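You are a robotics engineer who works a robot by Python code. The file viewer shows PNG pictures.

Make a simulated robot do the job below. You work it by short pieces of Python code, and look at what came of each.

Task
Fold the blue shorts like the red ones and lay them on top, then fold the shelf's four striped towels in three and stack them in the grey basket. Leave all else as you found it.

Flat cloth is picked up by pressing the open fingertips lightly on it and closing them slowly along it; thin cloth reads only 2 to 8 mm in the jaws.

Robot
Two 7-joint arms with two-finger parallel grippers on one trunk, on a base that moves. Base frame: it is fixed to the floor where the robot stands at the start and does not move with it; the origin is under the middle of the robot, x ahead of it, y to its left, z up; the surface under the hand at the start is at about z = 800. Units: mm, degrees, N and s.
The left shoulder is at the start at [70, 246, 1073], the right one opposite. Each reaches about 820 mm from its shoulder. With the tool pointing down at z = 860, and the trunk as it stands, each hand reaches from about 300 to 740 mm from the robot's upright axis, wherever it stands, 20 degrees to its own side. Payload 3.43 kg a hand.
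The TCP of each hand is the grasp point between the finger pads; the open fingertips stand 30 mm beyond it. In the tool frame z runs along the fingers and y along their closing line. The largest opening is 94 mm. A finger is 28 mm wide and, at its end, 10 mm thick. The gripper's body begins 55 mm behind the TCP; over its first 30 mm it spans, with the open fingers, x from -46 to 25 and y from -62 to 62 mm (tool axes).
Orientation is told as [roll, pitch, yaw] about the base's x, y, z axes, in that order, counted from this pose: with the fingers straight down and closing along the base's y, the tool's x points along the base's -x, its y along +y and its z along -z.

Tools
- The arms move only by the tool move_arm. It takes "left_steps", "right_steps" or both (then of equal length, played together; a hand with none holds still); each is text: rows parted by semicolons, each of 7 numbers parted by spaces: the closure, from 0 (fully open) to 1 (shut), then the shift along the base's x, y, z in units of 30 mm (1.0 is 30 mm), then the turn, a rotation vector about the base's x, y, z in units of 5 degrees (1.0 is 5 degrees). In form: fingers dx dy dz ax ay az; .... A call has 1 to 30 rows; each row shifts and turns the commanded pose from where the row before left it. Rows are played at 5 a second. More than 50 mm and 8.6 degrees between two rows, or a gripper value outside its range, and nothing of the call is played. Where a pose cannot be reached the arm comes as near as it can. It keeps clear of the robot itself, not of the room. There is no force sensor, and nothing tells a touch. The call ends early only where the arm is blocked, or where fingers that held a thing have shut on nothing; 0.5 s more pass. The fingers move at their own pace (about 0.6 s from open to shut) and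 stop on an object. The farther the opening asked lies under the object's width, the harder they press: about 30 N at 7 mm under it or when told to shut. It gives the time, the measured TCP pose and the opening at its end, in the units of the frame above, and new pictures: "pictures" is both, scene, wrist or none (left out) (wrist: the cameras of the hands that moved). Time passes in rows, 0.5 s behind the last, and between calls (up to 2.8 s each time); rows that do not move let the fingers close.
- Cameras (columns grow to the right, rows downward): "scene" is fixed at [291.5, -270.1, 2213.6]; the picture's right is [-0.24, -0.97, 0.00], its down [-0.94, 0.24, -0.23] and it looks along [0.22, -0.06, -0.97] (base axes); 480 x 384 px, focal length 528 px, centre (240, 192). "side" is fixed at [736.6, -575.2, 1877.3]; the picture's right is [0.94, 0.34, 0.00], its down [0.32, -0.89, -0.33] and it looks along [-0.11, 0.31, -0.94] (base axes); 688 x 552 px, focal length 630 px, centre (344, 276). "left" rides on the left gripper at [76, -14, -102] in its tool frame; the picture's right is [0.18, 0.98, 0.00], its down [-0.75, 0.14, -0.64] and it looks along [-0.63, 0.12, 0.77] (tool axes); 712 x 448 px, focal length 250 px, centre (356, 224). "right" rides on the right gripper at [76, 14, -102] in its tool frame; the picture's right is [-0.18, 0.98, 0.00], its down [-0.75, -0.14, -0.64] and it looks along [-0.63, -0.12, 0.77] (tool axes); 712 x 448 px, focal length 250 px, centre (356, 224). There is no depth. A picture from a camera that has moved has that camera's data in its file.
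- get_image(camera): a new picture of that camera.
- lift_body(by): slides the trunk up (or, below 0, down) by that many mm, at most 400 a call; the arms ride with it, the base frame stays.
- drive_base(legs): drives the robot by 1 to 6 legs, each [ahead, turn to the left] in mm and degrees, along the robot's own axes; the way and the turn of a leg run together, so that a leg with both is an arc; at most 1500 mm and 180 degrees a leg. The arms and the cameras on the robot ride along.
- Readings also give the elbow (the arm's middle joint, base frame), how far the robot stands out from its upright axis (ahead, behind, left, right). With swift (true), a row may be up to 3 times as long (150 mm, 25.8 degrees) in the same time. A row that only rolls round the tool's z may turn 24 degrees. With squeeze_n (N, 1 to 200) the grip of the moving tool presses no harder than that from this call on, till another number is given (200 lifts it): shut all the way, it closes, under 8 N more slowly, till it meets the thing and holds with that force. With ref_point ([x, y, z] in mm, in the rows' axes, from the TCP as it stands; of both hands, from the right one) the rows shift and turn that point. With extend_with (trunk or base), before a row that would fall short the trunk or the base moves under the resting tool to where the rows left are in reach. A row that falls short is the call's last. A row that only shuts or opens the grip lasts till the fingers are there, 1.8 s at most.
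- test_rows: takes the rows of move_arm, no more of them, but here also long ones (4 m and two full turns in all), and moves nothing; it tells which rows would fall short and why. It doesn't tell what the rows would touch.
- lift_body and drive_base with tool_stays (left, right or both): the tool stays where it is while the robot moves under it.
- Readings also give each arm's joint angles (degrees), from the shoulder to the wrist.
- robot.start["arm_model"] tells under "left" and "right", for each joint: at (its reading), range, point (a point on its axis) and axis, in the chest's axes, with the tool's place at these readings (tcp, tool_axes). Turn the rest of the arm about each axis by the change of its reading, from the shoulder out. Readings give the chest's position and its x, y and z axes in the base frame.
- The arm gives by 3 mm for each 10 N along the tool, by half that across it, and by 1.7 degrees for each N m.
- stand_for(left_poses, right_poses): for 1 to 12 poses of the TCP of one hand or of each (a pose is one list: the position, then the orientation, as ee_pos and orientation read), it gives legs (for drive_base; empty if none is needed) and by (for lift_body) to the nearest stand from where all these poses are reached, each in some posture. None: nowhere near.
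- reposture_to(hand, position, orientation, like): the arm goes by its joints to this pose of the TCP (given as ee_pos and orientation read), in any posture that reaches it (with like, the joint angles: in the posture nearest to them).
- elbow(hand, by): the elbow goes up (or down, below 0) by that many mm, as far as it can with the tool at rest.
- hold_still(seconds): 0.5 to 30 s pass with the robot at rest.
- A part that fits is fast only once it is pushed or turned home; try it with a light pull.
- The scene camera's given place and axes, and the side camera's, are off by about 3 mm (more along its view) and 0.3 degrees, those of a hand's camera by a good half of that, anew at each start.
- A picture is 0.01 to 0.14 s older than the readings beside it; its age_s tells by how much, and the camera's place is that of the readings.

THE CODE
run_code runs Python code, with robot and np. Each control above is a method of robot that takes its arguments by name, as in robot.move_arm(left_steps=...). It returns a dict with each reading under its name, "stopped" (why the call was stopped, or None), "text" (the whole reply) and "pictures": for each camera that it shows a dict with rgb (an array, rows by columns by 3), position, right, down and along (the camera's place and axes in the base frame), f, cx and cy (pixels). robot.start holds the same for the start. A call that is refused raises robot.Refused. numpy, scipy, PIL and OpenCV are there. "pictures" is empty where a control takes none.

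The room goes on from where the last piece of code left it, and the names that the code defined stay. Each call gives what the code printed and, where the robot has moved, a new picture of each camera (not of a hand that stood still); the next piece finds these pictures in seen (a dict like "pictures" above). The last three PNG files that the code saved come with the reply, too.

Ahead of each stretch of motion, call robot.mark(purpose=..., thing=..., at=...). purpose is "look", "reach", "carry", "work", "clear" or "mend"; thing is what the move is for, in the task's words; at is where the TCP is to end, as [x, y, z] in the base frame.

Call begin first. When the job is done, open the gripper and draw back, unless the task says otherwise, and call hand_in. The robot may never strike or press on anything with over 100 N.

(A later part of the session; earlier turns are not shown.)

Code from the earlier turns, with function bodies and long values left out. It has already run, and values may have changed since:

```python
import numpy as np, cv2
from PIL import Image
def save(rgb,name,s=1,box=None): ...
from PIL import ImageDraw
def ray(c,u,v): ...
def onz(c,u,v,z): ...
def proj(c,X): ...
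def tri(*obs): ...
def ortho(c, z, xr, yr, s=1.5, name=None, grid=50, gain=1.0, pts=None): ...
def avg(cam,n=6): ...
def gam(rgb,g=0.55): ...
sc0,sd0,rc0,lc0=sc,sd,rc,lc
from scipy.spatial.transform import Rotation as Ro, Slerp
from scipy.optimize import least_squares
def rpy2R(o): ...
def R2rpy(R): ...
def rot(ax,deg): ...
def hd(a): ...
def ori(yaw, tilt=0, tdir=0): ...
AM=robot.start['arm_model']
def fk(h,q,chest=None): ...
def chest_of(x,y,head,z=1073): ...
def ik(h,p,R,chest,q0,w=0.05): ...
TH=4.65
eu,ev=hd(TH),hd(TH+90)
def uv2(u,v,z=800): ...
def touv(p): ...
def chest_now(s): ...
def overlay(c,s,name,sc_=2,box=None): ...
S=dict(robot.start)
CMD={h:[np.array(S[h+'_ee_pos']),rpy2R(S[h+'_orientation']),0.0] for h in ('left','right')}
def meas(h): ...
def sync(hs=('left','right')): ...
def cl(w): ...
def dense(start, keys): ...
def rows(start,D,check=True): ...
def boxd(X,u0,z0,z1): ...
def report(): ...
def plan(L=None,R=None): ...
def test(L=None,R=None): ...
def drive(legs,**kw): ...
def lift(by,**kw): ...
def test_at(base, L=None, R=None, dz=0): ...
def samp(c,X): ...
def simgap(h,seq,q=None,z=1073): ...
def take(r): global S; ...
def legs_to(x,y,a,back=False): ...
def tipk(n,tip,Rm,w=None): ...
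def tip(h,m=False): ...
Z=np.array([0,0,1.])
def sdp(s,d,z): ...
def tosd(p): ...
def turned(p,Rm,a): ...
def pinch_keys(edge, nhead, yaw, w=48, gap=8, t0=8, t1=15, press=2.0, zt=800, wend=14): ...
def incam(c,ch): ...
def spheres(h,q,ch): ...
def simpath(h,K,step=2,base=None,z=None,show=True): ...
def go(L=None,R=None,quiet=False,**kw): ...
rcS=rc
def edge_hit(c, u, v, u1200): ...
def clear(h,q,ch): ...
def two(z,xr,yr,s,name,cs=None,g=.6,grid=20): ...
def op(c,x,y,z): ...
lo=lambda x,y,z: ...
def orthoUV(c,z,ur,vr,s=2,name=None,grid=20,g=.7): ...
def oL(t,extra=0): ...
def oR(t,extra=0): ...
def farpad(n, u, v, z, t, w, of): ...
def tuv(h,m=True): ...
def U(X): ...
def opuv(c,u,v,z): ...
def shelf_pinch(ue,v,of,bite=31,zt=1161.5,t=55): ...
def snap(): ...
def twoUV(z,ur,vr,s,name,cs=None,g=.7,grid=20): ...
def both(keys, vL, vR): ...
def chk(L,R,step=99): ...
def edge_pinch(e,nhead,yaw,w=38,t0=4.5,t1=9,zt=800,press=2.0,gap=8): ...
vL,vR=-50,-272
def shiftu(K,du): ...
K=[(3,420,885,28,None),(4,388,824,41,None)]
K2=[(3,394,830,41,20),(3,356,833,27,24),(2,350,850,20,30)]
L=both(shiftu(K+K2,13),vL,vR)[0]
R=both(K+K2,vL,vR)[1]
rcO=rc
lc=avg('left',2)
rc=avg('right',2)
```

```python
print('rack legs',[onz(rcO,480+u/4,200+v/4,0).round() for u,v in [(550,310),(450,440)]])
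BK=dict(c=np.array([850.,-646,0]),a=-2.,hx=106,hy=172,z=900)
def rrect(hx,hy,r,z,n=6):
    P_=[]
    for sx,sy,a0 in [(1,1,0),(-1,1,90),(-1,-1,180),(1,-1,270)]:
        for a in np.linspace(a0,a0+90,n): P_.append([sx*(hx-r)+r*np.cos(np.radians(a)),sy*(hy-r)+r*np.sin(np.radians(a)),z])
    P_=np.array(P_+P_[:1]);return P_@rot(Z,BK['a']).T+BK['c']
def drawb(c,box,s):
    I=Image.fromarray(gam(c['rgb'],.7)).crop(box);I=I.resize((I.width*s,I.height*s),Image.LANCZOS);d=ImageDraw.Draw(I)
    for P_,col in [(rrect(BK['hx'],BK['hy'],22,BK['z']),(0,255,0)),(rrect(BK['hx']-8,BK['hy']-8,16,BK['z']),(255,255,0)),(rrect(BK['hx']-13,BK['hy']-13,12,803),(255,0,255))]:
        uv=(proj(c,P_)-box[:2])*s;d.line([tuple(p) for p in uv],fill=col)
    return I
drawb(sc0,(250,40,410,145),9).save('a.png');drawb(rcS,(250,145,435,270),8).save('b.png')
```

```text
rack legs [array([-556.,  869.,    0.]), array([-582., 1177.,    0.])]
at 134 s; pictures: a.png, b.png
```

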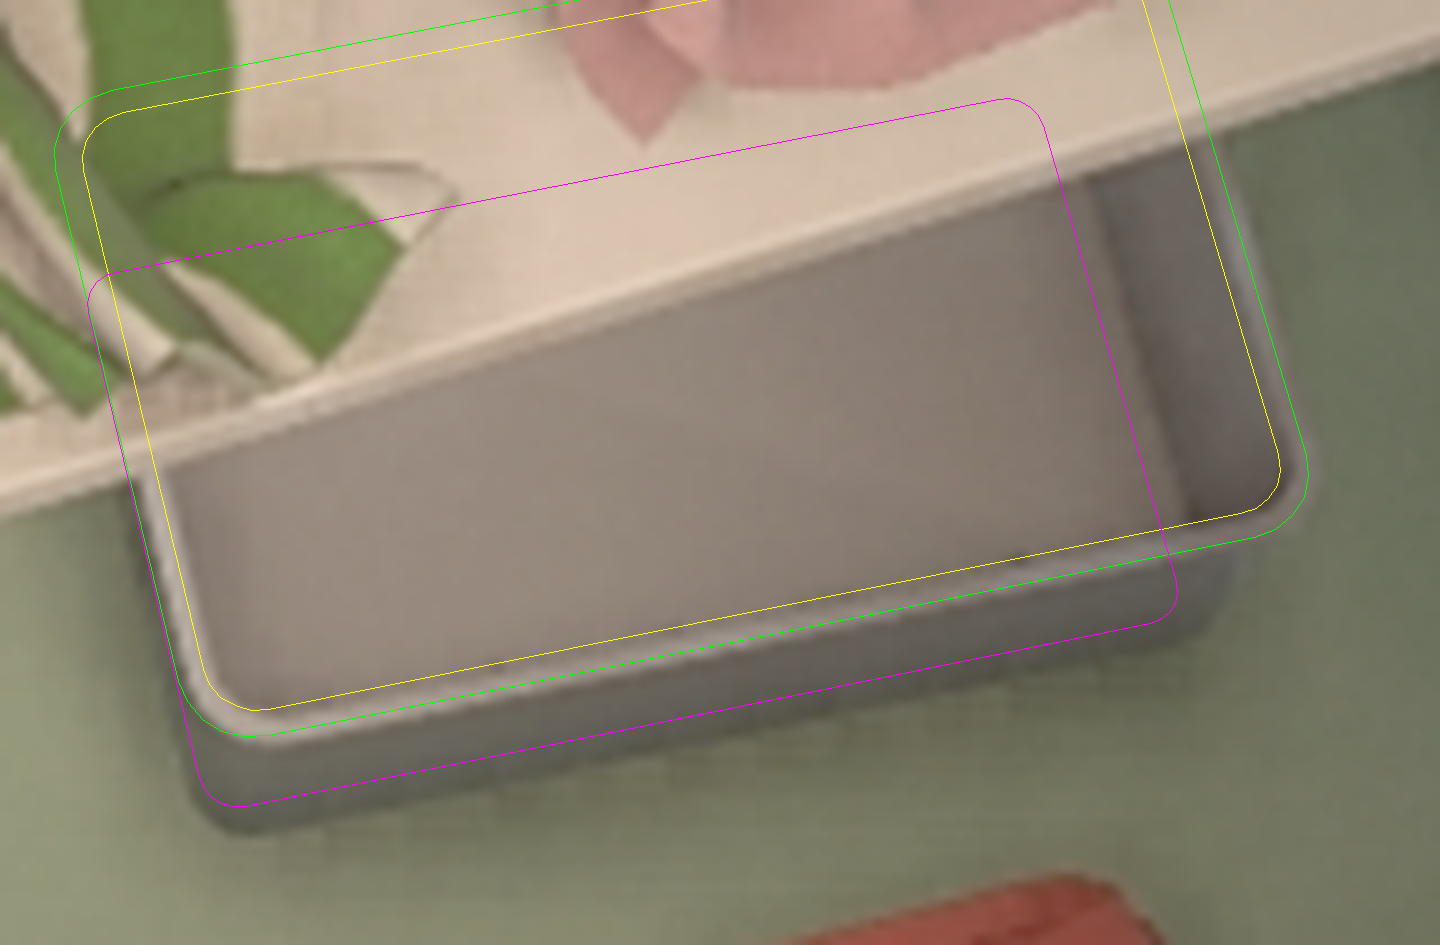

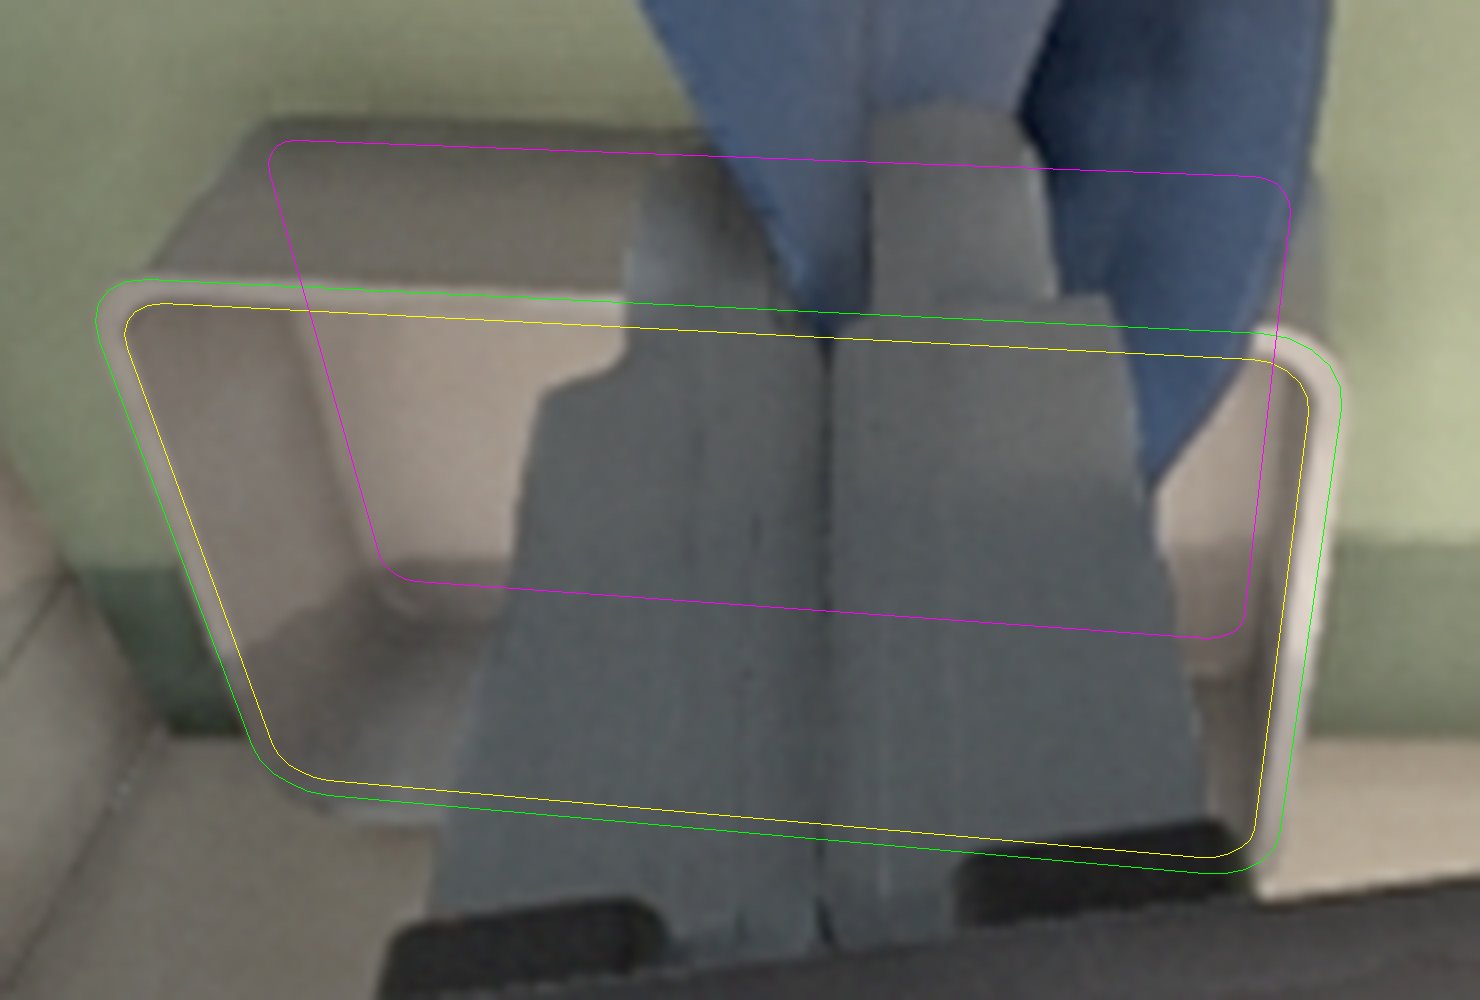

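```python
BK.update(c=np.array([856.,-646,0]),hx=114,hy=174)
def seg(a,b,n=8): return np.linspace(a,b,n)
def boxpts(x0,x1,y0,y1,z0,z1,n=7):
    o=[]
    for a in (x0,x1):
        for b in (y0,y1): o+=[seg([a,b,z0],[a,b,z1],n)]
        for c in (z0,z1): o+=[seg([a,y0,c],[a,y1,c],n)]
    for b in (y0,y1):
        for c in (z0,z1): o+=[seg([x0,b,c],[x1,b,c],n)]
    return np.vstack(o)
def handpts(h,w):
    o=[seg([x,s*(w/2+10),30],[x,s*(w/2+21),-55],12) for s in (1,-1) for x in (-14,14)]
    y=14 if h=='right' else -14
    o+=[boxpts(-25,25,-55,55,-125,-55),boxpts(-46,-25,-24,24,-92,-55,4),boxpts(62,100,y-19,y+19,-126,-86,4)]
    return np.vstack(o)
def bgap(h,p,Rm,w):
    X=(handpts(h,w)@Rm.T+p-BK['c'])@rot(Z,BK['a'])
    q=np.abs(X[:,:2])-[BK['hx']-4-18,BK['hy']-4-18];d=np.hypot(*np.maximum(q,0).T)+np.minimum(q.max(1),0)-18
    return float(np.hypot(np.maximum(np.abs(d)-4,0),np.maximum(X[:,2]-BK['z'],0)).min())
BA=-2.;bx_,by_=hd(BA),hd(BA+90)
def bpt(dx,dy,z): return BK['c']+dx*bx_+dy*by_+Z*z
def bkeys(K,half,side):
    # K: (rows,dx,z,tilt,opening,extra half-span,roll)
    return [tipk(n,bpt(dx,side*(half+ex),z),rot(bx_,-side*ro)@ori(BA,t,BA),w) for n,dx,z,t,w,ex,ro in K]
def simat(h,start,K,base,z,q0,step=3,wd=10):
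    D=dense(start,K);q=np.array(q0,float);ch=chest_of(*base,z);G=[]
    for i,(p,Rm,c) in enumerate(D):
        q,e,ea=ik(h,p,Rm,ch,q);g=clear(h,q,ch)[0];bg=bgap(h,p,Rm,max(wd,94*(1-c)));G.append((g,bg,-e))
        if step and i%step==step-1:
            _,_,pp=fk(h,q,ch);print(' ',i+1,(p+30*Rm[:,2]).round(),'err %.0f'%e,'reach %.0f'%np.linalg.norm(pp[5]-pp[1]),'elbow',U(pp[3]).round(),'shelf',g,'basket %.0f'%bg,q.round().astype(int).tolist())
    print(h,base,z,'least shelf, basket, -err',np.min(G,0).round());return q
KIN=[(3,-80,968,47,None,0,0),(3,-10,962,49,None,0,0),(3,-6,920,37,None,0,0),(3,-6,870,24,None,0,0),(3,-6,832,16,None,0,0)]
for base,z in [((250,-335,-18),1148),((250,-335,-18),1045),((240,-350,-12),1045)]:
    for h,side in (('left',1),('right',-1)):
        k0=bkeys([(0,-160,968,42,0,0,0)],110,side)[0];st_=[k0[1],k0[2],1.]
        q=np.array(AM[h]['at'],float) if h=='left' else np.array([130,30,45,110,-60,-60,80.])
        q,_,_=ik(h,st_[0],st_[1],chest_of(*base,z),q)
        simat(h,st_,bkeys(KIN,110,side),base,z,q)
```

```text
3 [ 780. -533.  968.] err 0 reach 465 elbow [ 492. -340. 1342.] shelf 54 basket 60 [143, -23, 37, 95, -65, -52, 132]
  6 [ 850. -536.  962.] err 0 reach 503 elbow [ 526. -344. 1313.] shelf 18 basket 66 [134, -22, 30, 84, -69, -50, 127]
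  9 [ 854. -536.  920.] err 0 reach 527 elbow [ 571. -329. 1282.] shelf -7 basket 43 [124, -15, 34, 77, -61, -53, 112]
  12 [ 854. -536.  870.] err 0 reach 559 elbow [ 605. -320. 1231.] shelf -29 basket 36 [112, -10, 39, 65, -52, -59, 97]
  15 [ 854. -536.  832.] err 0 reach 584 elbow [ 615. -322. 1186.] shelf -30 basket 7 [102, -9, 42, 54, -46, -64, 88]
left (250, -335, -18) 1148 least shelf, basket, -err [-30.   7.  -0.]
  3 [ 772. -753.  968.] err 0 reach 404 elbow [ 244. -883. 1230.] shelf 71 basket 60 [125, 57, 44, 111, -108, -38, 65]
  6 [ 842. -756.  962.] err 0 reach 466 elbow [ 307. -863. 1230.] shelf 40 basket 66 [117, 45, 47, 95, -106, -30, 62]
  9 [ 846. -756.  920.] err 0 reach 503 elbow [ 341. -848. 1218.] shelf 16 basket 43 [112, 39, 50, 85, -81, -38, 44]
  12 [ 846. -756.  870.] err 0 reach 547 elbow [ 379. -827. 1188.] shelf 23 basket 36 [103, 31, 54, 70, -63, -52, 33]
  15 [ 846. -756.  832.] err 0 reach 579 elbow [ 407. -804. 1159.] shelf 41 basket 7 [96, 25, 57, 56, -54, -61, 28]
right (250, -335, -18) 1148 least shelf, basket, -err [13.  7. -0.]
  3 [ 780. -533.  968.] err 0 reach 470 elbow [ 436. -317. 1280.] shelf 54 basket 60 [160, -23, 36, 94, -42, -50, 110]
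  6 [ 850. -536.  962.] err 0 reach 505 elbow [ 477. -330. 1256.] shelf 18 basket 66 [149, -23, 29, 84, -46, -48, 106]
  9 [ 854. -536.  920.] err 0 reach 527 elbow [ 528. -320. 1234.] shelf 2 basket 43 [139, -16, 32, 77, -40, -54, 96]
  12 [ 854. -536.  870.] err 0 reach 554 elbow [ 572. -317. 1193.] shelf -11 basket 36 [127, -12, 35, 67, -32, -63, 88]
  15 [ 854. -536.  832.] err 0 reach 574 elbow [ 593. -320. 1156.] shelf -8 basket 7 [118, -11, 37, 58, -27, -68, 83]
left (250, -335, -18) 1045 least shelf, basket, -err [-12.   7.  -0.]
  3 [ 772. -753.  968.] err 0 reach 409 elbow [ 225. -877. 1152.] shelf 71 basket 60 [135, 59, 49, 110, -85, -49, 53]
  6 [ 842. -756.  962.] err 0 reach 468 elbow [ 286. -860. 1157.] shelf 40 basket 66 [126, 47, 52, 95, -84, -41, 49]
  9 [ 846. -756.  920.] err 0 reach 502 elbow [ 322. -847. 1149.] shelf 16 basket 43 [120, 41, 54, 85, -68, -52, 40]
  12 [ 846. -756.  870.] err 0 reach 542 elbow [ 363. -828. 1130.] shelf 23 basket 36 [113, 33, 56, 71, -54, -64, 34]
  15 [ 846. -756.  832.] err 0 reach 569 elbow [ 392. -809. 1108.] shelf 49 basket 7 [107, 27, 57, 61, -47, -72, 31]
right (250, -335, -18) 1045 least shelf, basket, -err [13.  7. -0.]
  3 [ 780. -533.  968.] err 0 reach 486 elbow [ 432. -314. 1272.] shelf 54 basket 60 [156, -23, 40, 90, -46, -51, 108]
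  6 [ 850. -536.  962.] err 0 reach 524 elbow [ 475. -324. 1243.] shelf 18 basket 66 [145, -23, 34, 78, -50, -50, 104]
  9 [ 854. -536.  920.] err 0 reach 548 elbow [ 521. -315. 1214.] shelf 2 basket 43 [134, -18, 37, 69, -42, -57, 94]
  12 [ 854. -536.  870.] err 0 reach 576 elbow [ 557. -315. 1167.] shelf -2 basket 36 [121, -16, 40, 57, -34, -67, 85]
  15 [ 854. -536.  832.] err 0 reach 597 elbow [ 571. -322. 1124.] shelf 13 basket 7 [111, -16, 42, 46, -29, -74, 80]
left (240, -350, -12) 1045 least shelf, basket, -err [-2.  7. -0.]
  3 [ 772. -753.  968.] err 0 reach 389 elbow [ 231. -904. 1123.] shelf 71 basket 60 [135, 68, 51, 115, -89, -57, 57]
  6 [ 842. -756.  962.] err 0 reach 448 elbow [ 290. -886. 1140.] shelf 40 basket 66 [127, 56, 53, 100, -89, -47, 54]
  9 [ 846. -756.  920.] err 0 reach 482 elbow [ 324. -872. 1142.] shelf 16 basket 43 [123, 49, 54, 91, -73, -55, 46]
  12 [ 846. -756.  870.] err 0 reach 521 elbow [ 365. -853. 1130.] shelf 23 basket 36 [116, 42, 55, 79, -59, -65, 40]
  15 [ 846. -756.  832.] err 0 reach 549 elbow [ 394. -837. 1113.] shelf 48 basket 7 [110, 36, 56, 69, -52, -71, 37]
right (240, -350, -12) 1045 least shelf, basket, -err [13.  7. -0.]
at 134 s; pictures: none, as the robot has not moved
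```

```python
def swivel(h,q,ch,zel):
    p,Rm,_=fk(h,q,ch);lo_,hi_=np.array(AM[h]['range']).T;q=np.array(q,float)
    z0=fk(h,q,ch)[2][3][2];side=1 if h=='left' else -1
    for zz in np.linspace(z0,zel,14)[1:]:
        q0=q.copy();q0[1]+=4
        def f(x):
            a,b,pp=fk(h,x,ch);return np.r_[a-p,Ro.from_matrix(b@Rm.T).as_rotvec()*200,0.3*(pp[3][2]-zz),0.02*(x-q0)]
        q=least_squares(f,np.clip(q0,lo_+.1,hi_-.1),bounds=(lo_,hi_),max_nfev=60).x
    return q
KIN=[(3,-80,962,48,None,0,0),(3,-12,954,52,None,0,0),(3,-6,915,44,None,0,0),(3,-6,868,30,None,0,0),(3,-6,832,15,None,0,0)]
for base,z,ze in [((250,-335,-18),1148,1060),((250,-335,-18),1148,980),((240,-345,-15),1100,1000)]:
    for h,side in (('left',1),('right',-1)):
        k0=bkeys([(0,-160,965,42,0,0,0)],110,side)[0];st_=[k0[1],k0[2],1.];ch=chest_of(*base,z)
        q=np.array(AM[h]['at'],float) if h=='left' else np.array([130,30,45,110,-60,-60,80.])
        q,_,_=ik(h,st_[0],st_[1],ch,q)
        if h=='left': q=swivel(h,q,ch,ze);print(q.round(),U(fk(h,q,ch)[2][3]))
        simat(h,st_,bkeys(KIN,110,side),base,z,q)
```

```text
[  71.    5.  101.  103.  -87. -151.  159.] [ 635.2 -265.3 1060. ]
  3 [ 780. -533.  962.] err 0 reach 465 elbow [ 643. -251. 1066.] shelf 25 basket 54 [73, 8, 100, 95, -108, -131, 138]
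  6 [ 848. -536.  954.] err 0 reach 499 elbow [ 648. -248. 1078.] shelf 13 basket 59 [75, 9, 97, 86, -119, -114, 126]
  9 [ 854. -536.  915.] err 0 reach 517 elbow [ 644. -250. 1069.] shelf 23 basket 41 [73, 8, 98, 80, -116, -108, 120]
  12 [ 854. -536.  868.] err 0 reach 547 elbow [ 637. -260. 1059.] shelf 35 basket 29 [71, 6, 101, 69, -108, -103, 110]
  15 [ 854. -536.  832.] err 0 reach 586 elbow [ 624. -286. 1056.] shelf 45 basket 8 [70, 0, 106, 52, -98, -101, 98]
left (250, -335, -18) 1148 least shelf, basket, -err [13.  8. -0.]
  3 [ 772. -753.  962.] err 0 reach 402 elbow [ 244. -884. 1225.] shelf 78 basket 54 [123, 58, 44, 111, -112, -37, 67]
  6 [ 840. -756.  954.] err 0 reach 459 elbow [ 301. -869. 1217.] shelf 56 basket 59 [114, 48, 49, 97, -118, -29, 70]
  9 [ 846. -756.  915.] err 0 reach 486 elbow [ 332. -854. 1218.] shelf 46 basket 41 [112, 41, 46, 89, -100, -29, 57]
  12 [ 846. -756.  868.] err 0 reach 529 elbow [ 366. -837. 1192.] shelf 39 basket 29 [104, 34, 52, 76, -73, -42, 37]
  15 [ 846. -756.  832.] err 0 reach 582 elbow [ 409. -801. 1156.] shelf 40 basket 8 [95, 24, 58, 55, -53, -63, 28]
right (250, -335, -18) 1148 least shelf, basket, -err [39.  8. -0.]
[  53.   -0.  114.  104.  -98. -164.  154.] [ 590.8 -272.9  985. ]
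  3 [ 780. -533.  962.] err 0 reach 465 elbow [ 626. -255. 1027.] shelf 62 basket 54 [63, 6, 109, 95, -115, -135, 133]
  6 [ 848. -536.  954.] err 0 reach 499 elbow [ 638. -249. 1049.] shelf 35 basket 59 [69, 8, 104, 86, -125, -117, 122]
  9 [ 854. -536.  915.] err 0 reach 517 elbow [ 634. -252. 1043.] shelf 31 basket 41 [67, 7, 105, 80, -122, -111, 117]
  12 [ 854. -536.  868.] err 0 reach 547 elbow [ 627. -263. 1037.] shelf 35 basket 29 [66, 4, 109, 69, -114, -107, 108]
  15 [ 854. -536.  832.] err 0 reach 586 elbow [ 616. -289. 1042.] shelf 50 basket 8 [66, -2, 114, 52, -104, -105, 97]
left (250, -335, -18) 1148 least shelf, basket, -err [30.  8. -0.]
  3 [ 772. -753.  962.] err 0 reach 402 elbow [ 244. -884. 1225.] shelf 78 basket 54 [123, 58, 44, 111, -112, -37, 67]
  6 [ 840. -756.  954.] err 0 reach 459 elbow [ 301. -869. 1217.] shelf 56 basket 59 [114, 48, 49, 97, -118, -29, 70]
  9 [ 846. -756.  915.] err 0 reach 486 elbow [ 332. -854. 1218.] shelf 46 basket 41 [112, 41, 46, 89, -100, -29, 57]
  12 [ 846. -756.  868.] err 0 reach 529 elbow [ 366. -837. 1192.] shelf 39 basket 29 [104, 34, 52, 76, -73, -42, 37]
  15 [ 846. -756.  832.] err 0 reach 582 elbow [ 409. -801. 1156.] shelf 40 basket 8 [95, 24, 58, 55, -53, -63, 28]
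right (250, -335, -18) 1148 least shelf, basket, -err [39.  8. -0.]
[  69.    0.  111.  102.  -81. -164.  160.] [ 608.3 -272.  1004.1]
  3 [ 780. -533.  962.] err 0 reach 471 elbow [ 618. -257. 1014.] shelf 62 basket 54 [71, 4, 109, 94, -108, -136, 132]
  6 [ 848. -536.  954.] err 0 reach 506 elbow [ 625. -252. 1031.] shelf 35 basket 59 [75, 5, 105, 84, -120, -117, 119]
  9 [ 854. -536.  915.] err 0 reach 523 elbow [ 622. -256. 1023.] shelf 31 basket 41 [73, 4, 106, 78, -117, -113, 114]
  12 [ 854. -536.  868.] err 0 reach 553 elbow [ 614. -268. 1016.] shelf 35 basket 29 [71, 1, 110, 67, -109, -110, 106]
  15 [ 854. -536.  832.] err 0 reach 593 elbow [ 601. -297. 1022.] shelf 50 basket 8 [72, -5, 115, 49, -100, -108, 95]
left (240, -345, -15) 1100 least shelf, basket, -err [30.  8. -0.]
  3 [ 772. -753.  962.] err 0 reach 394 elbow [ 234. -895. 1182.] shelf 78 basket 54 [130, 62, 46, 114, -102, -44, 62]
  6 [ 840. -756.  954.] err 0 reach 449 elbow [ 292. -880. 1185.] shelf 56 basket 59 [121, 52, 49, 100, -108, -35, 65]
  9 [ 846. -756.  915.] err 0 reach 475 elbow [ 319. -868. 1183.] shelf 46 basket 41 [117, 46, 49, 93, -93, -37, 54]
  12 [ 846. -756.  868.] err 0 reach 517 elbow [ 357. -851. 1166.] shelf 39 basket 29 [110, 39, 52, 80, -71, -49, 40]
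  15 [ 846. -756.  832.] err 0 reach 569 elbow [ 403. -818. 1137.] shelf 43 basket 8 [102, 29, 57, 61, -52, -67, 32]
right (240, -345, -15) 1100 least shelf, basket, -err [39.  8. -0.]
at 134 s; pictures: none, as the robot has not moved
```

```python
print('R end',[U(onz(rc,u/2,(v-600)/2,z)) for u,v,z in [(540,814,804),(560,831,808),(560,856,813)]],'L end',[U(onz(lc,u/2,v/2,z)) for u,v,z in [(850,223,813),(850,228,813)]])
def end_pinch(e,nhead,yaw,ft=16,fdir=None,w=48,gap=7,r0=9.5,r1=17,press=2.0,zt=800):
    # pinch of a folded towel's end; the hand also leans by ft toward fdir, along the edge
    n=hd(nhead);fdir=yaw if fdir is None else fdir;e=np.array([e[0],e[1],0.])
    F=lambda r: rot(hd(nhead+90),r)@ori(yaw,ft,fdir)
    c=e+(gap-w/2)*n+2*hd(fdir);z0=zt+(w/2+8)*np.sin(np.radians(r0))+14*np.sin(np.radians(ft))-press
    inner=c-(w/2)*n;zi=z0+(w/2)*np.sin(np.radians(r0));c1=inner+10*n;z1=zi-9*np.sin(np.radians(r1))-.5
    assert (F(r0)[:,2]@n)<0
    return c+Z*z0,F(r0),c1+Z*z1,F(r1),F(0)
pl=end_pinch(uv2(442,-16),TH+90,TH);pr=end_pinch(uv2(434,-305),TH-90,TH)
L=[tipk(6,uv2(405,-40,860),ori(TH-45,18,TH),40),tipk(6,pl[0]+Z*32,pl[1],48),tipk(3,pl[0]+Z*7,pl[1]),tipk(2,pl[0],pl[1])]
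R=[tipk(6,uv2(397,-281,860),ori(TH+45,18,TH),40),tipk(6,pr[0]+Z*32,pr[1],48),tipk(3,pr[0]+Z*7,pr[1]),tipk(2,pr[0],pr[1])]
try: print(chk(L,R,4))
except AssertionError as e: print(e)
```

```text
R end [array([ 432.3, -307. ,  804. ]), array([ 422.6, -301.3,  808. ]), array([ 422.7, -293.6,  813. ])] L end [array([422.1, -17.1, 813. ]), array([422.8, -18.8, 813. ])]
('row too long', 3, np.float64(9.232055478041445), np.float64(9.084744118580256))
at 134 s; pictures: none, as the robot has not moved
```

```python
pl=end_pinch(uv2(442,-17),TH+90,TH);pr=end_pinch(uv2(434,-306),TH-90,TH)
L=[tipk(7,uv2(405,-40,860),ori(TH-43,18,TH),40),tipk(7,pl[0]+Z*32,pl[1],48),tipk(3,pl[0]+Z*7,pl[1]),tipk(2,pl[0],pl[1])]
R=[tipk(7,uv2(397,-281,860),ori(TH+43,18,TH),40),tipk(7,pr[0]+Z*32,pr[1],48),tipk(3,pr[0]+Z*7,pr[1]),tipk(2,pr[0],pr[1])]
assert chk(L,R)
robot.mark(purpose='reach',thing='orange striped towel',at=list(R[-1][1]))
r=go(L,R);print(tuv('left'),tuv('right'))
```

```text
test 19 rows: every row is in reach
19 [437.   6. 836.] err 0 0 reach 403 elbow [ 280.  239. 1260.] gap [287, 369] [118, 16, 37, 111, -90, -36, 107]
left least gap [276 364]
19 [ 450. -258.  836.] err 0 0 reach 371 elbow [ 252. -547. 1176.] gap [294, 491] [104, 56, 50, 119, -95, -54, 84]
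right least gap [283 474]
t 138.4 base [-27.6, -93.3, 3.7] chest z 1148.8 stopped None
  left [434.1, 5.5, 838.6] [-9.7, -15.7, 7.2] open 47.1 err [-2.6 -0.7  3. ] 0.2 elbow [279.0, 240.0, 1261.0] q [118, 16, 38, 112, -90, -37, 107] shelf gap [288, 370]
  right [447.7, -257.9, 838.2] [9.5, -16.0, 2.0] open 47.6 err [-2.4  0.2  2.6] 0.4 elbow [252.0, -547.0, 1179.0] q [106, 56, 50, 120, -95, -55, 85] shelf gap [296, 490]
  wall 3
[441.3 -34.4 810.1] [ 433.7 -288.8  809.8]
at 138 s; pictures: scene, right, left, side
```

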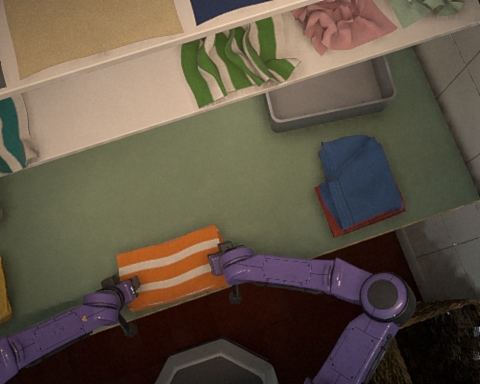

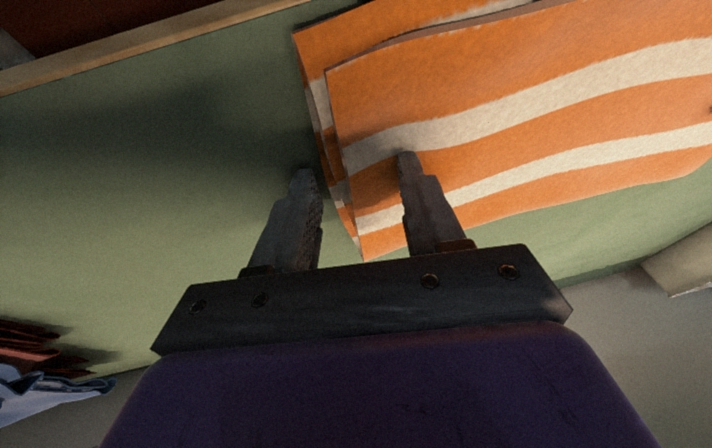

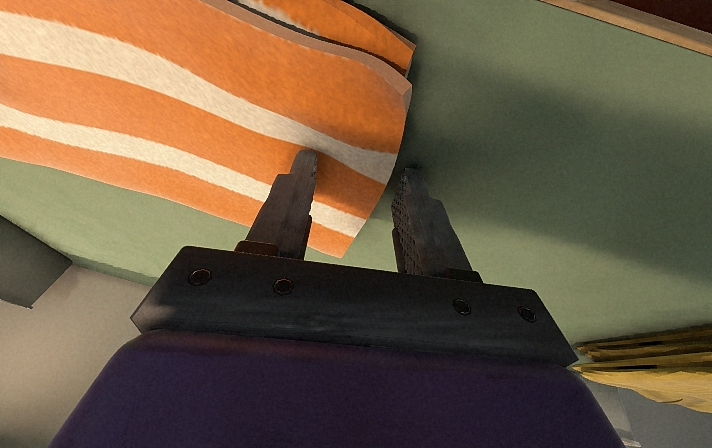

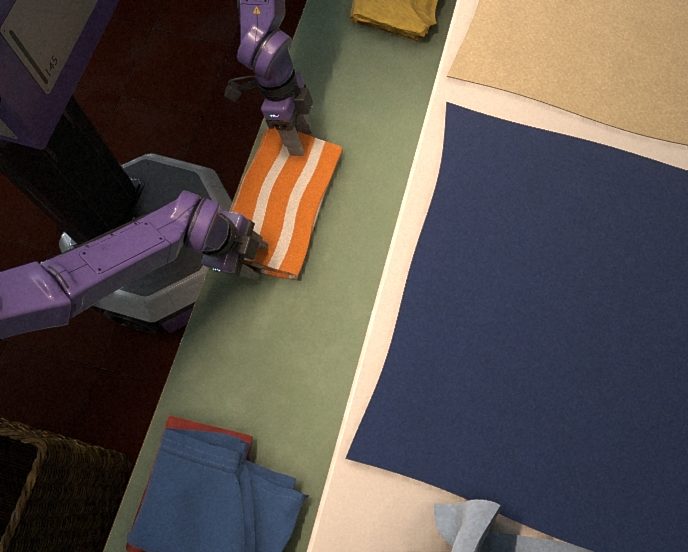

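```python
for h in CMD: CMD[h][0]=CMD[h][0]+np.array([-2.5,-.3,1.7])
def closeup(p):
    return [tipk(1,p[0],p[1]),tipk(6,p[2],p[3],20),tipk(1,p[2],p[3],0),tipk(2,p[2],p[3],0)]
L=closeup(pl)+[tipk(4,pl[2]+Z*45+ev*1,pl[3])];R=closeup(pr)+[tipk(4,pr[2]+Z*45-ev*1,pr[3])]
assert chk(L,R)
r=go(L,R);print(tuv('left'),tuv('right'))
```

```text
test 14 rows: every row is in reach
14 [437.  -3. 881.] err 0 0 reach 387 elbow [ 260.  271. 1273.] gap [274, 377] [122, 23, 40, 115, -86, -33, 101]
left least gap [274 370]
14 [ 449. -249.  881.] err 0 0 reach 359 elbow [ 229. -564. 1184.] gap [281, 472] [109, 61, 52, 121, -86, -53, 77]
right least gap [281 472]
t 146.9 base [-27.6, -93.3, 3.7] chest z 1148.9 stopped None
  left [437.1, -3.6, 880.6] [-17.4, -15.3, 9.5] open 7.0 err [-0.3 -0.5  0.1] 0.3 elbow [260.0, 268.0, 1276.0] q [122, 22, 40, 115, -86, -33, 102] shelf gap [274, 376]
  right [448.7, -248.5, 880.4] [17.6, -15.1, 0.1] open 6.5 err [-0.7  0.3 -0.1] 0.3 elbow [230.0, -565.0, 1184.0] q [109, 61, 53, 122, -85, -53, 77] shelf gap [281, 472]
  wall 18
[443.7 -47.3 853. ] [ 435.2 -275.6  852.8]
at 147 s; pictures: scene, right, left, side
```

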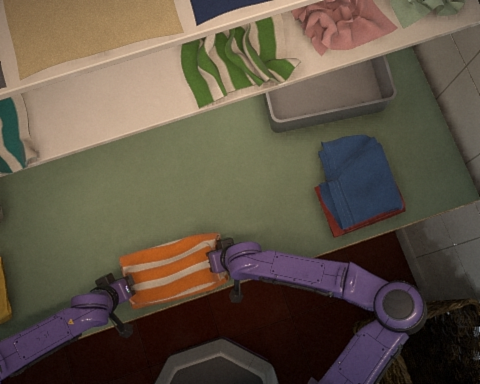

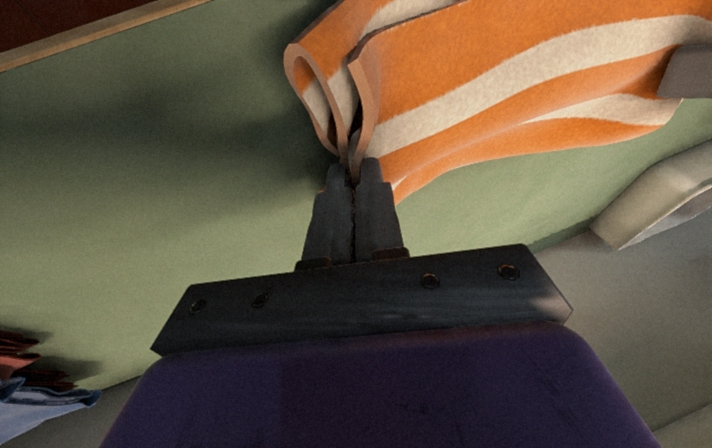

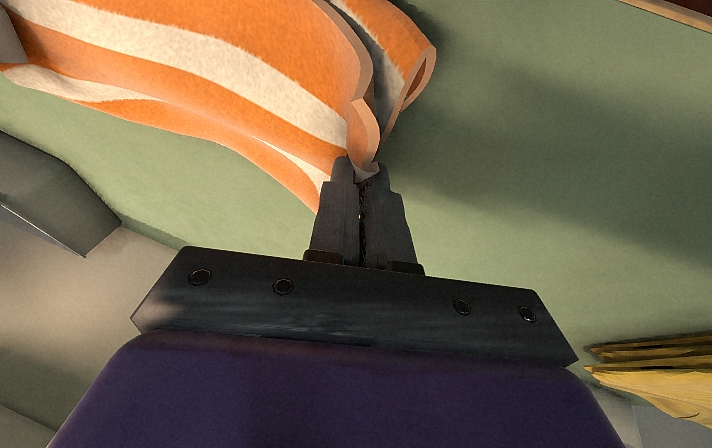

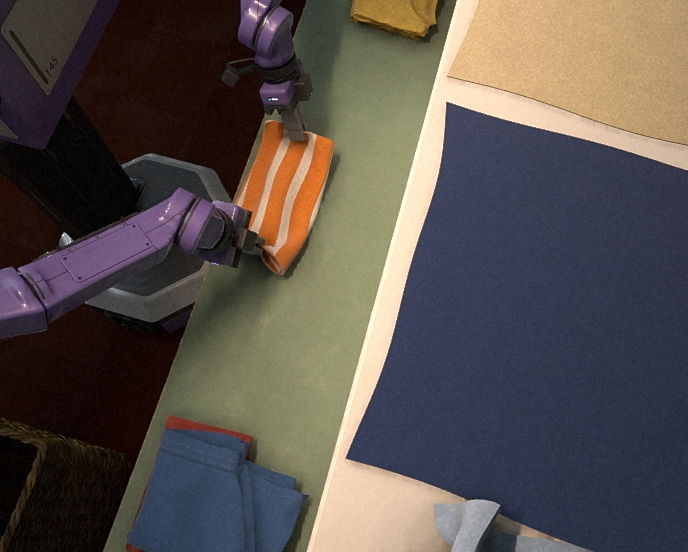

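```python
STAND=(250,-335,-18)
def to_here(key,stand=STAND):
    # a pose meant for the basket stand, as the robot would hold it where it stands now
    x,y,a=S['robot x, y, heading'];Q=rot(Z,a-stand[2]);n,p,Rm,c=key
    return (n,Q@(p-[stand[0],stand[1],0])+[x,y,0],Q@Rm,c)
KC=[(9,-170,985,22,None,0,14)]
L=[to_here(k_) for k_ in bkeys(KC,108,1)];R=[to_here(k_) for k_ in bkeys(KC,108,-1)]
L=[tipk(3,tip('left')+Z*45-ev*3,CMD['left'][1])]+L;R=[tipk(3,tip('right')+Z*45+ev*3,CMD['right'][1])]+R
assert chk(L,R)
robot.mark(purpose='carry',thing='orange striped towel',at=list(bpt(-6,-110,860)))
r=go(L,R)
```

```text
test 12 rows: every row is in reach
12 [ 441. -111. 1012.] err 0 0 reach 423 elbow [ 227.  160. 1356.] gap [252, 376] [139, 2, 53, 106, -59, -51, 123]
left least gap [252 372]
12 [ 518. -327. 1012.] err 0 0 reach 415 elbow [ 192. -586. 1199.] gap [186, 335] [119, 69, 62, 108, -56, -72, 42]
right least gap [186 335]
t 149.9 base [-27.6, -93.3, 3.7] chest z 1149.0 stopped None
  left [440.9, -110.9, 1011.7] [-14.9, -21.3, 25.1] open 7.0 err [-0.2  0.4 -0.3] 0.2 elbow [227.0, 161.0, 1356.0] q [139, 2, 53, 106, -59, -51, 123] shelf gap [253, 376]
  right [518.4, -327.4, 1011.8] [14.7, -21.3, 14.3] open 6.5 err [-0.1 -0.1 -0.2] 0.3 elbow [193.0, -585.0, 1200.0] q [120, 69, 61, 108, -56, -72, 42] shelf gap [186, 335]
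  wall 7
at 150 s; pictures: scene, right, left, side
```

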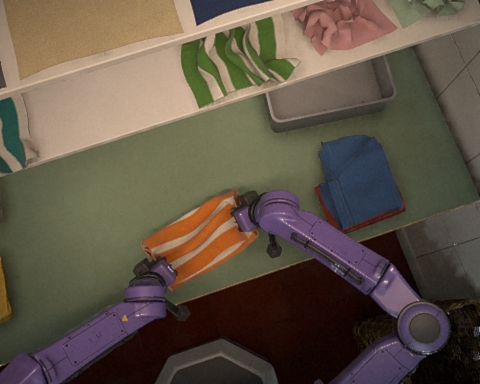

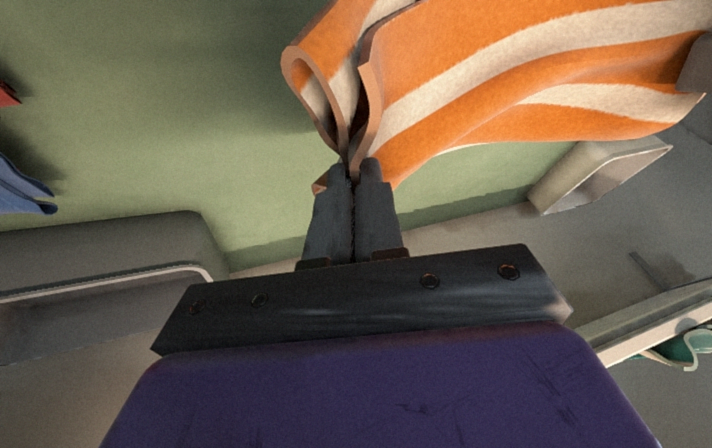

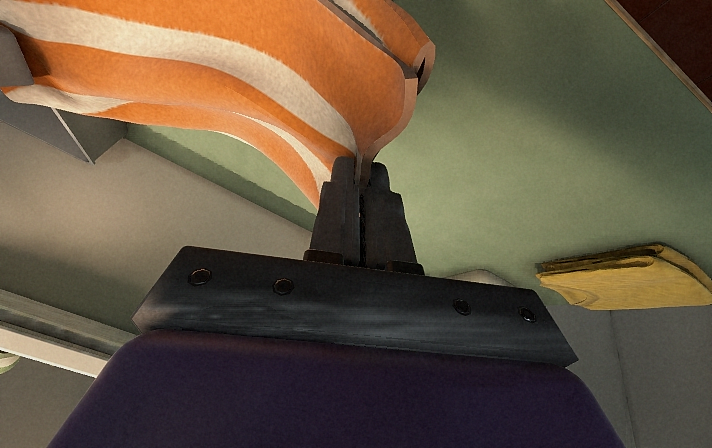

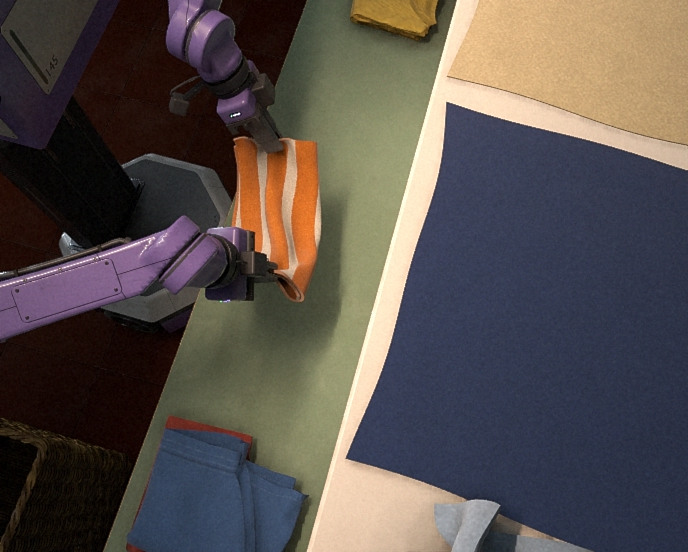

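```python
sc=avg('scene',4);sd=avg('side',2);lc=avg('left',2);rc=avg('right',2)
save(gam(sc['rgb'],.8),'a.png',8,(130,175,290,305))
save(gam(sd['rgb'],.8),'b.png',6,(205,120,345,320))
print(tip('left',1),tip('right',1))
print('far L',tri((sd,317,142),(rc,703,93),(sc,142,246)))
print('near L',tri((sd,235,140),(lc,432,45),(sc,171,290)))
print('near R',tri((rc,286,52),(sc,258,231)))
print('far R',tri((sd,300,301),(sc,236,190)))
```

```text
[ 453.70892026 -113.41824844  984.68907653] [ 526.73389709 -317.4195607   984.7641536 ]
far L (array([494.1, -81.2, 990.2]), [17.4, 23.1, 7.8])
near L (array([ 381.8, -126. ,  979.8]), [6.1, 5.6, 5.2])
near R (array([ 468.7, -355.4,  968.5]), [4.5, 4.5])
far R (array([ 580.6, -334.2,  966.6]), [2.2, 2.2])
at 150 s; pictures: a.png, b.png
```

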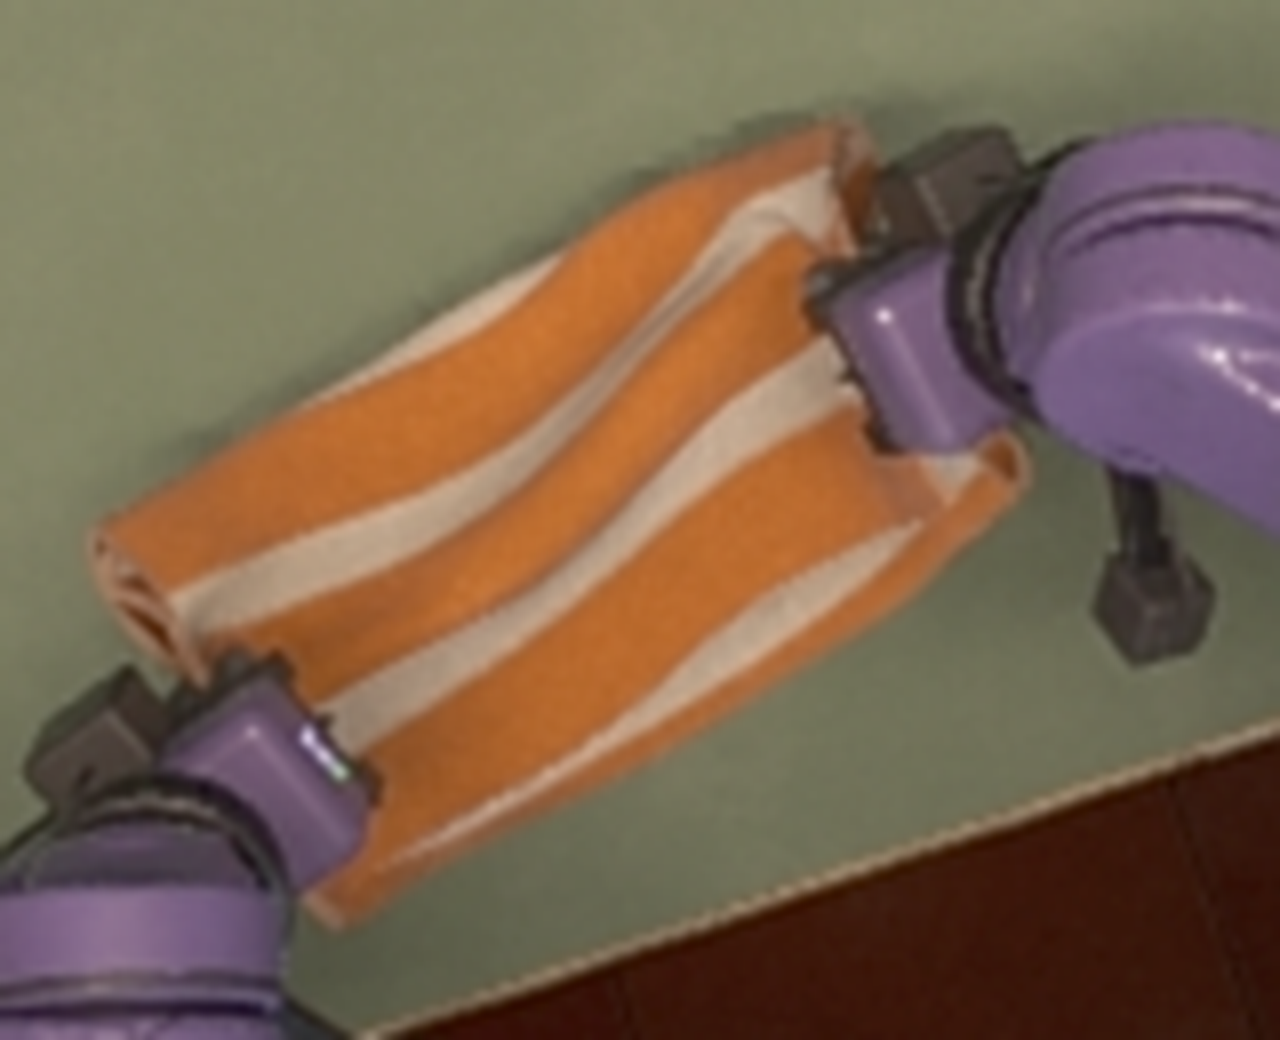

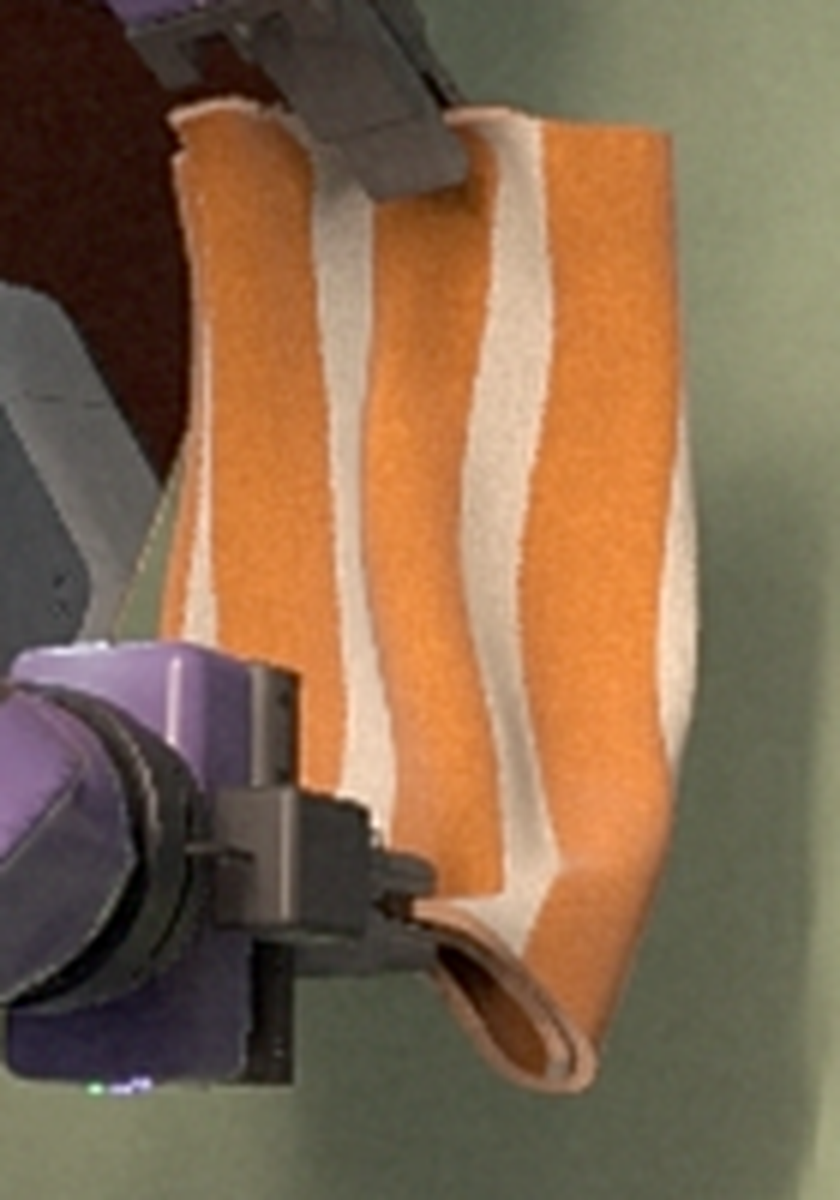

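```python
def sync(hs=('left','right')):
    for h in hs: CMD[h][0],CMD[h][1]=meas(h)
def elbow(h,by):
    r=robot.elbow(hand=h,by=by);take(r);report();return r
r=elbow('left',-345)
lg=legs_to(*STAND);print(lg)
ql=np.array(S['left_joint angles']);qr=np.array(S['right_joint angles'])
x0,y0,a0=S['robot x, y, heading']
for b in [(250,-335,a0+lg[0][1]),(250,-335,-30),STAND]:
    ch=chest_of(*b,1149);print(b,clear('left',ql,ch),clear('right',qr,ch),U(fk('left',ql,ch)[2][3]))
```

```text
t 152.4 base [-27.6, -93.3, 3.7] chest z 1149.4 stopped None
  left [441.0, -111.0, 1011.7] [-14.9, -21.1, 25.1] open 7.0 err [-0.1  0.3 -0.3] 0.3 elbow [278.0, 182.0, 1011.0] q [58, 6, 123, 106, -86, -144, 146] shelf gap [252, 391]
  right [518.3, -327.3, 1011.8] [14.7, -21.3, 14.3] open 6.5 err [-0.2  0.  -0.2] 0.3 elbow [193.0, -585.0, 1201.0] q [120, 69, 61, 109, -56, -72, 42] shelf gap [186, 335]
[[0, np.float64(-44.7)], [np.float64(368.1), 0], [0, np.float64(23.0)]]
(250, -335, np.float64(-41.0)) [80, 311] [279, 417] [ 630.8 -410.5 1011.2]
(250, -335, -30) [73, 285] [178, 341] [ 634.  -331.4 1011.2]
(250, -335, -18) [56, 268] [82, 282] [ 620.3 -246.3 1011.2]
at 152 s; pictures: scene, side
```

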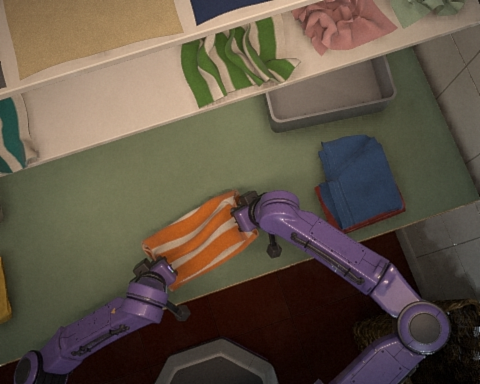

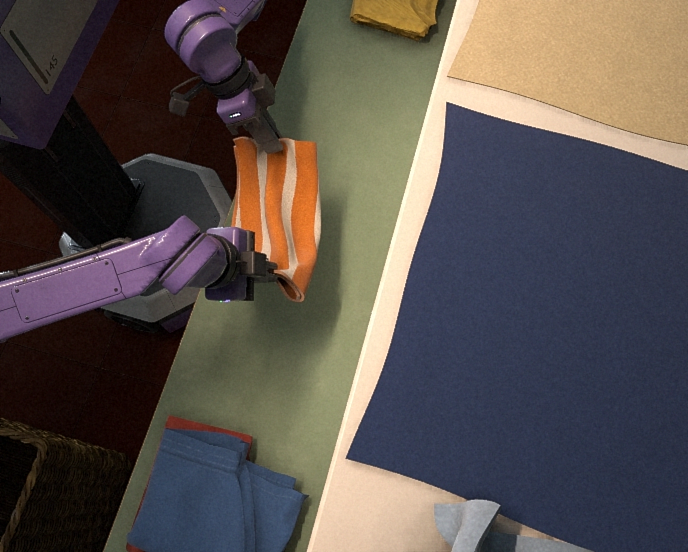

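```python
robot.mark(purpose='carry',thing='orange striped towel',at=[850,-646,850])
print(STAND,legs_to(*STAND))
drive(legs_to(*STAND))
for h in ('left','right'): print(h,((tip(h)-BK['c'])@rot(Z,BK['a'])).round(1))
```

```text
(250, -335, -18) [[0, np.float64(-44.7)], [np.float64(368.1), 0], [0, np.float64(23.0)]]
t 158.1 base [250.3, -323.8, -16.8] chest z 1149.4 stopped None
  left [685.6, -511.2, 1012.3] [-14.8, -21.2, 4.8] open 6.2 err [0. 0. 0.] 0.0 elbow [638.0, -178.0, 1014.0] q [59, 6, 123, 106, -85, -143, 147] shelf gap [51, 265]
  right [681.5, -741.0, 1012.2] [14.8, -21.2, -6.4] open 6.2 err [0. 0. 0.] 0.0 elbow [286.0, -867.0, 1201.0] q [120, 69, 61, 108, -56, -72, 42] shelf gap [70, 276]
  wall 16
left [-163.7  122.4  985.3]
right [-160.   -94.2  985.2]
at 159 s; pictures: scene, right, left, side
```

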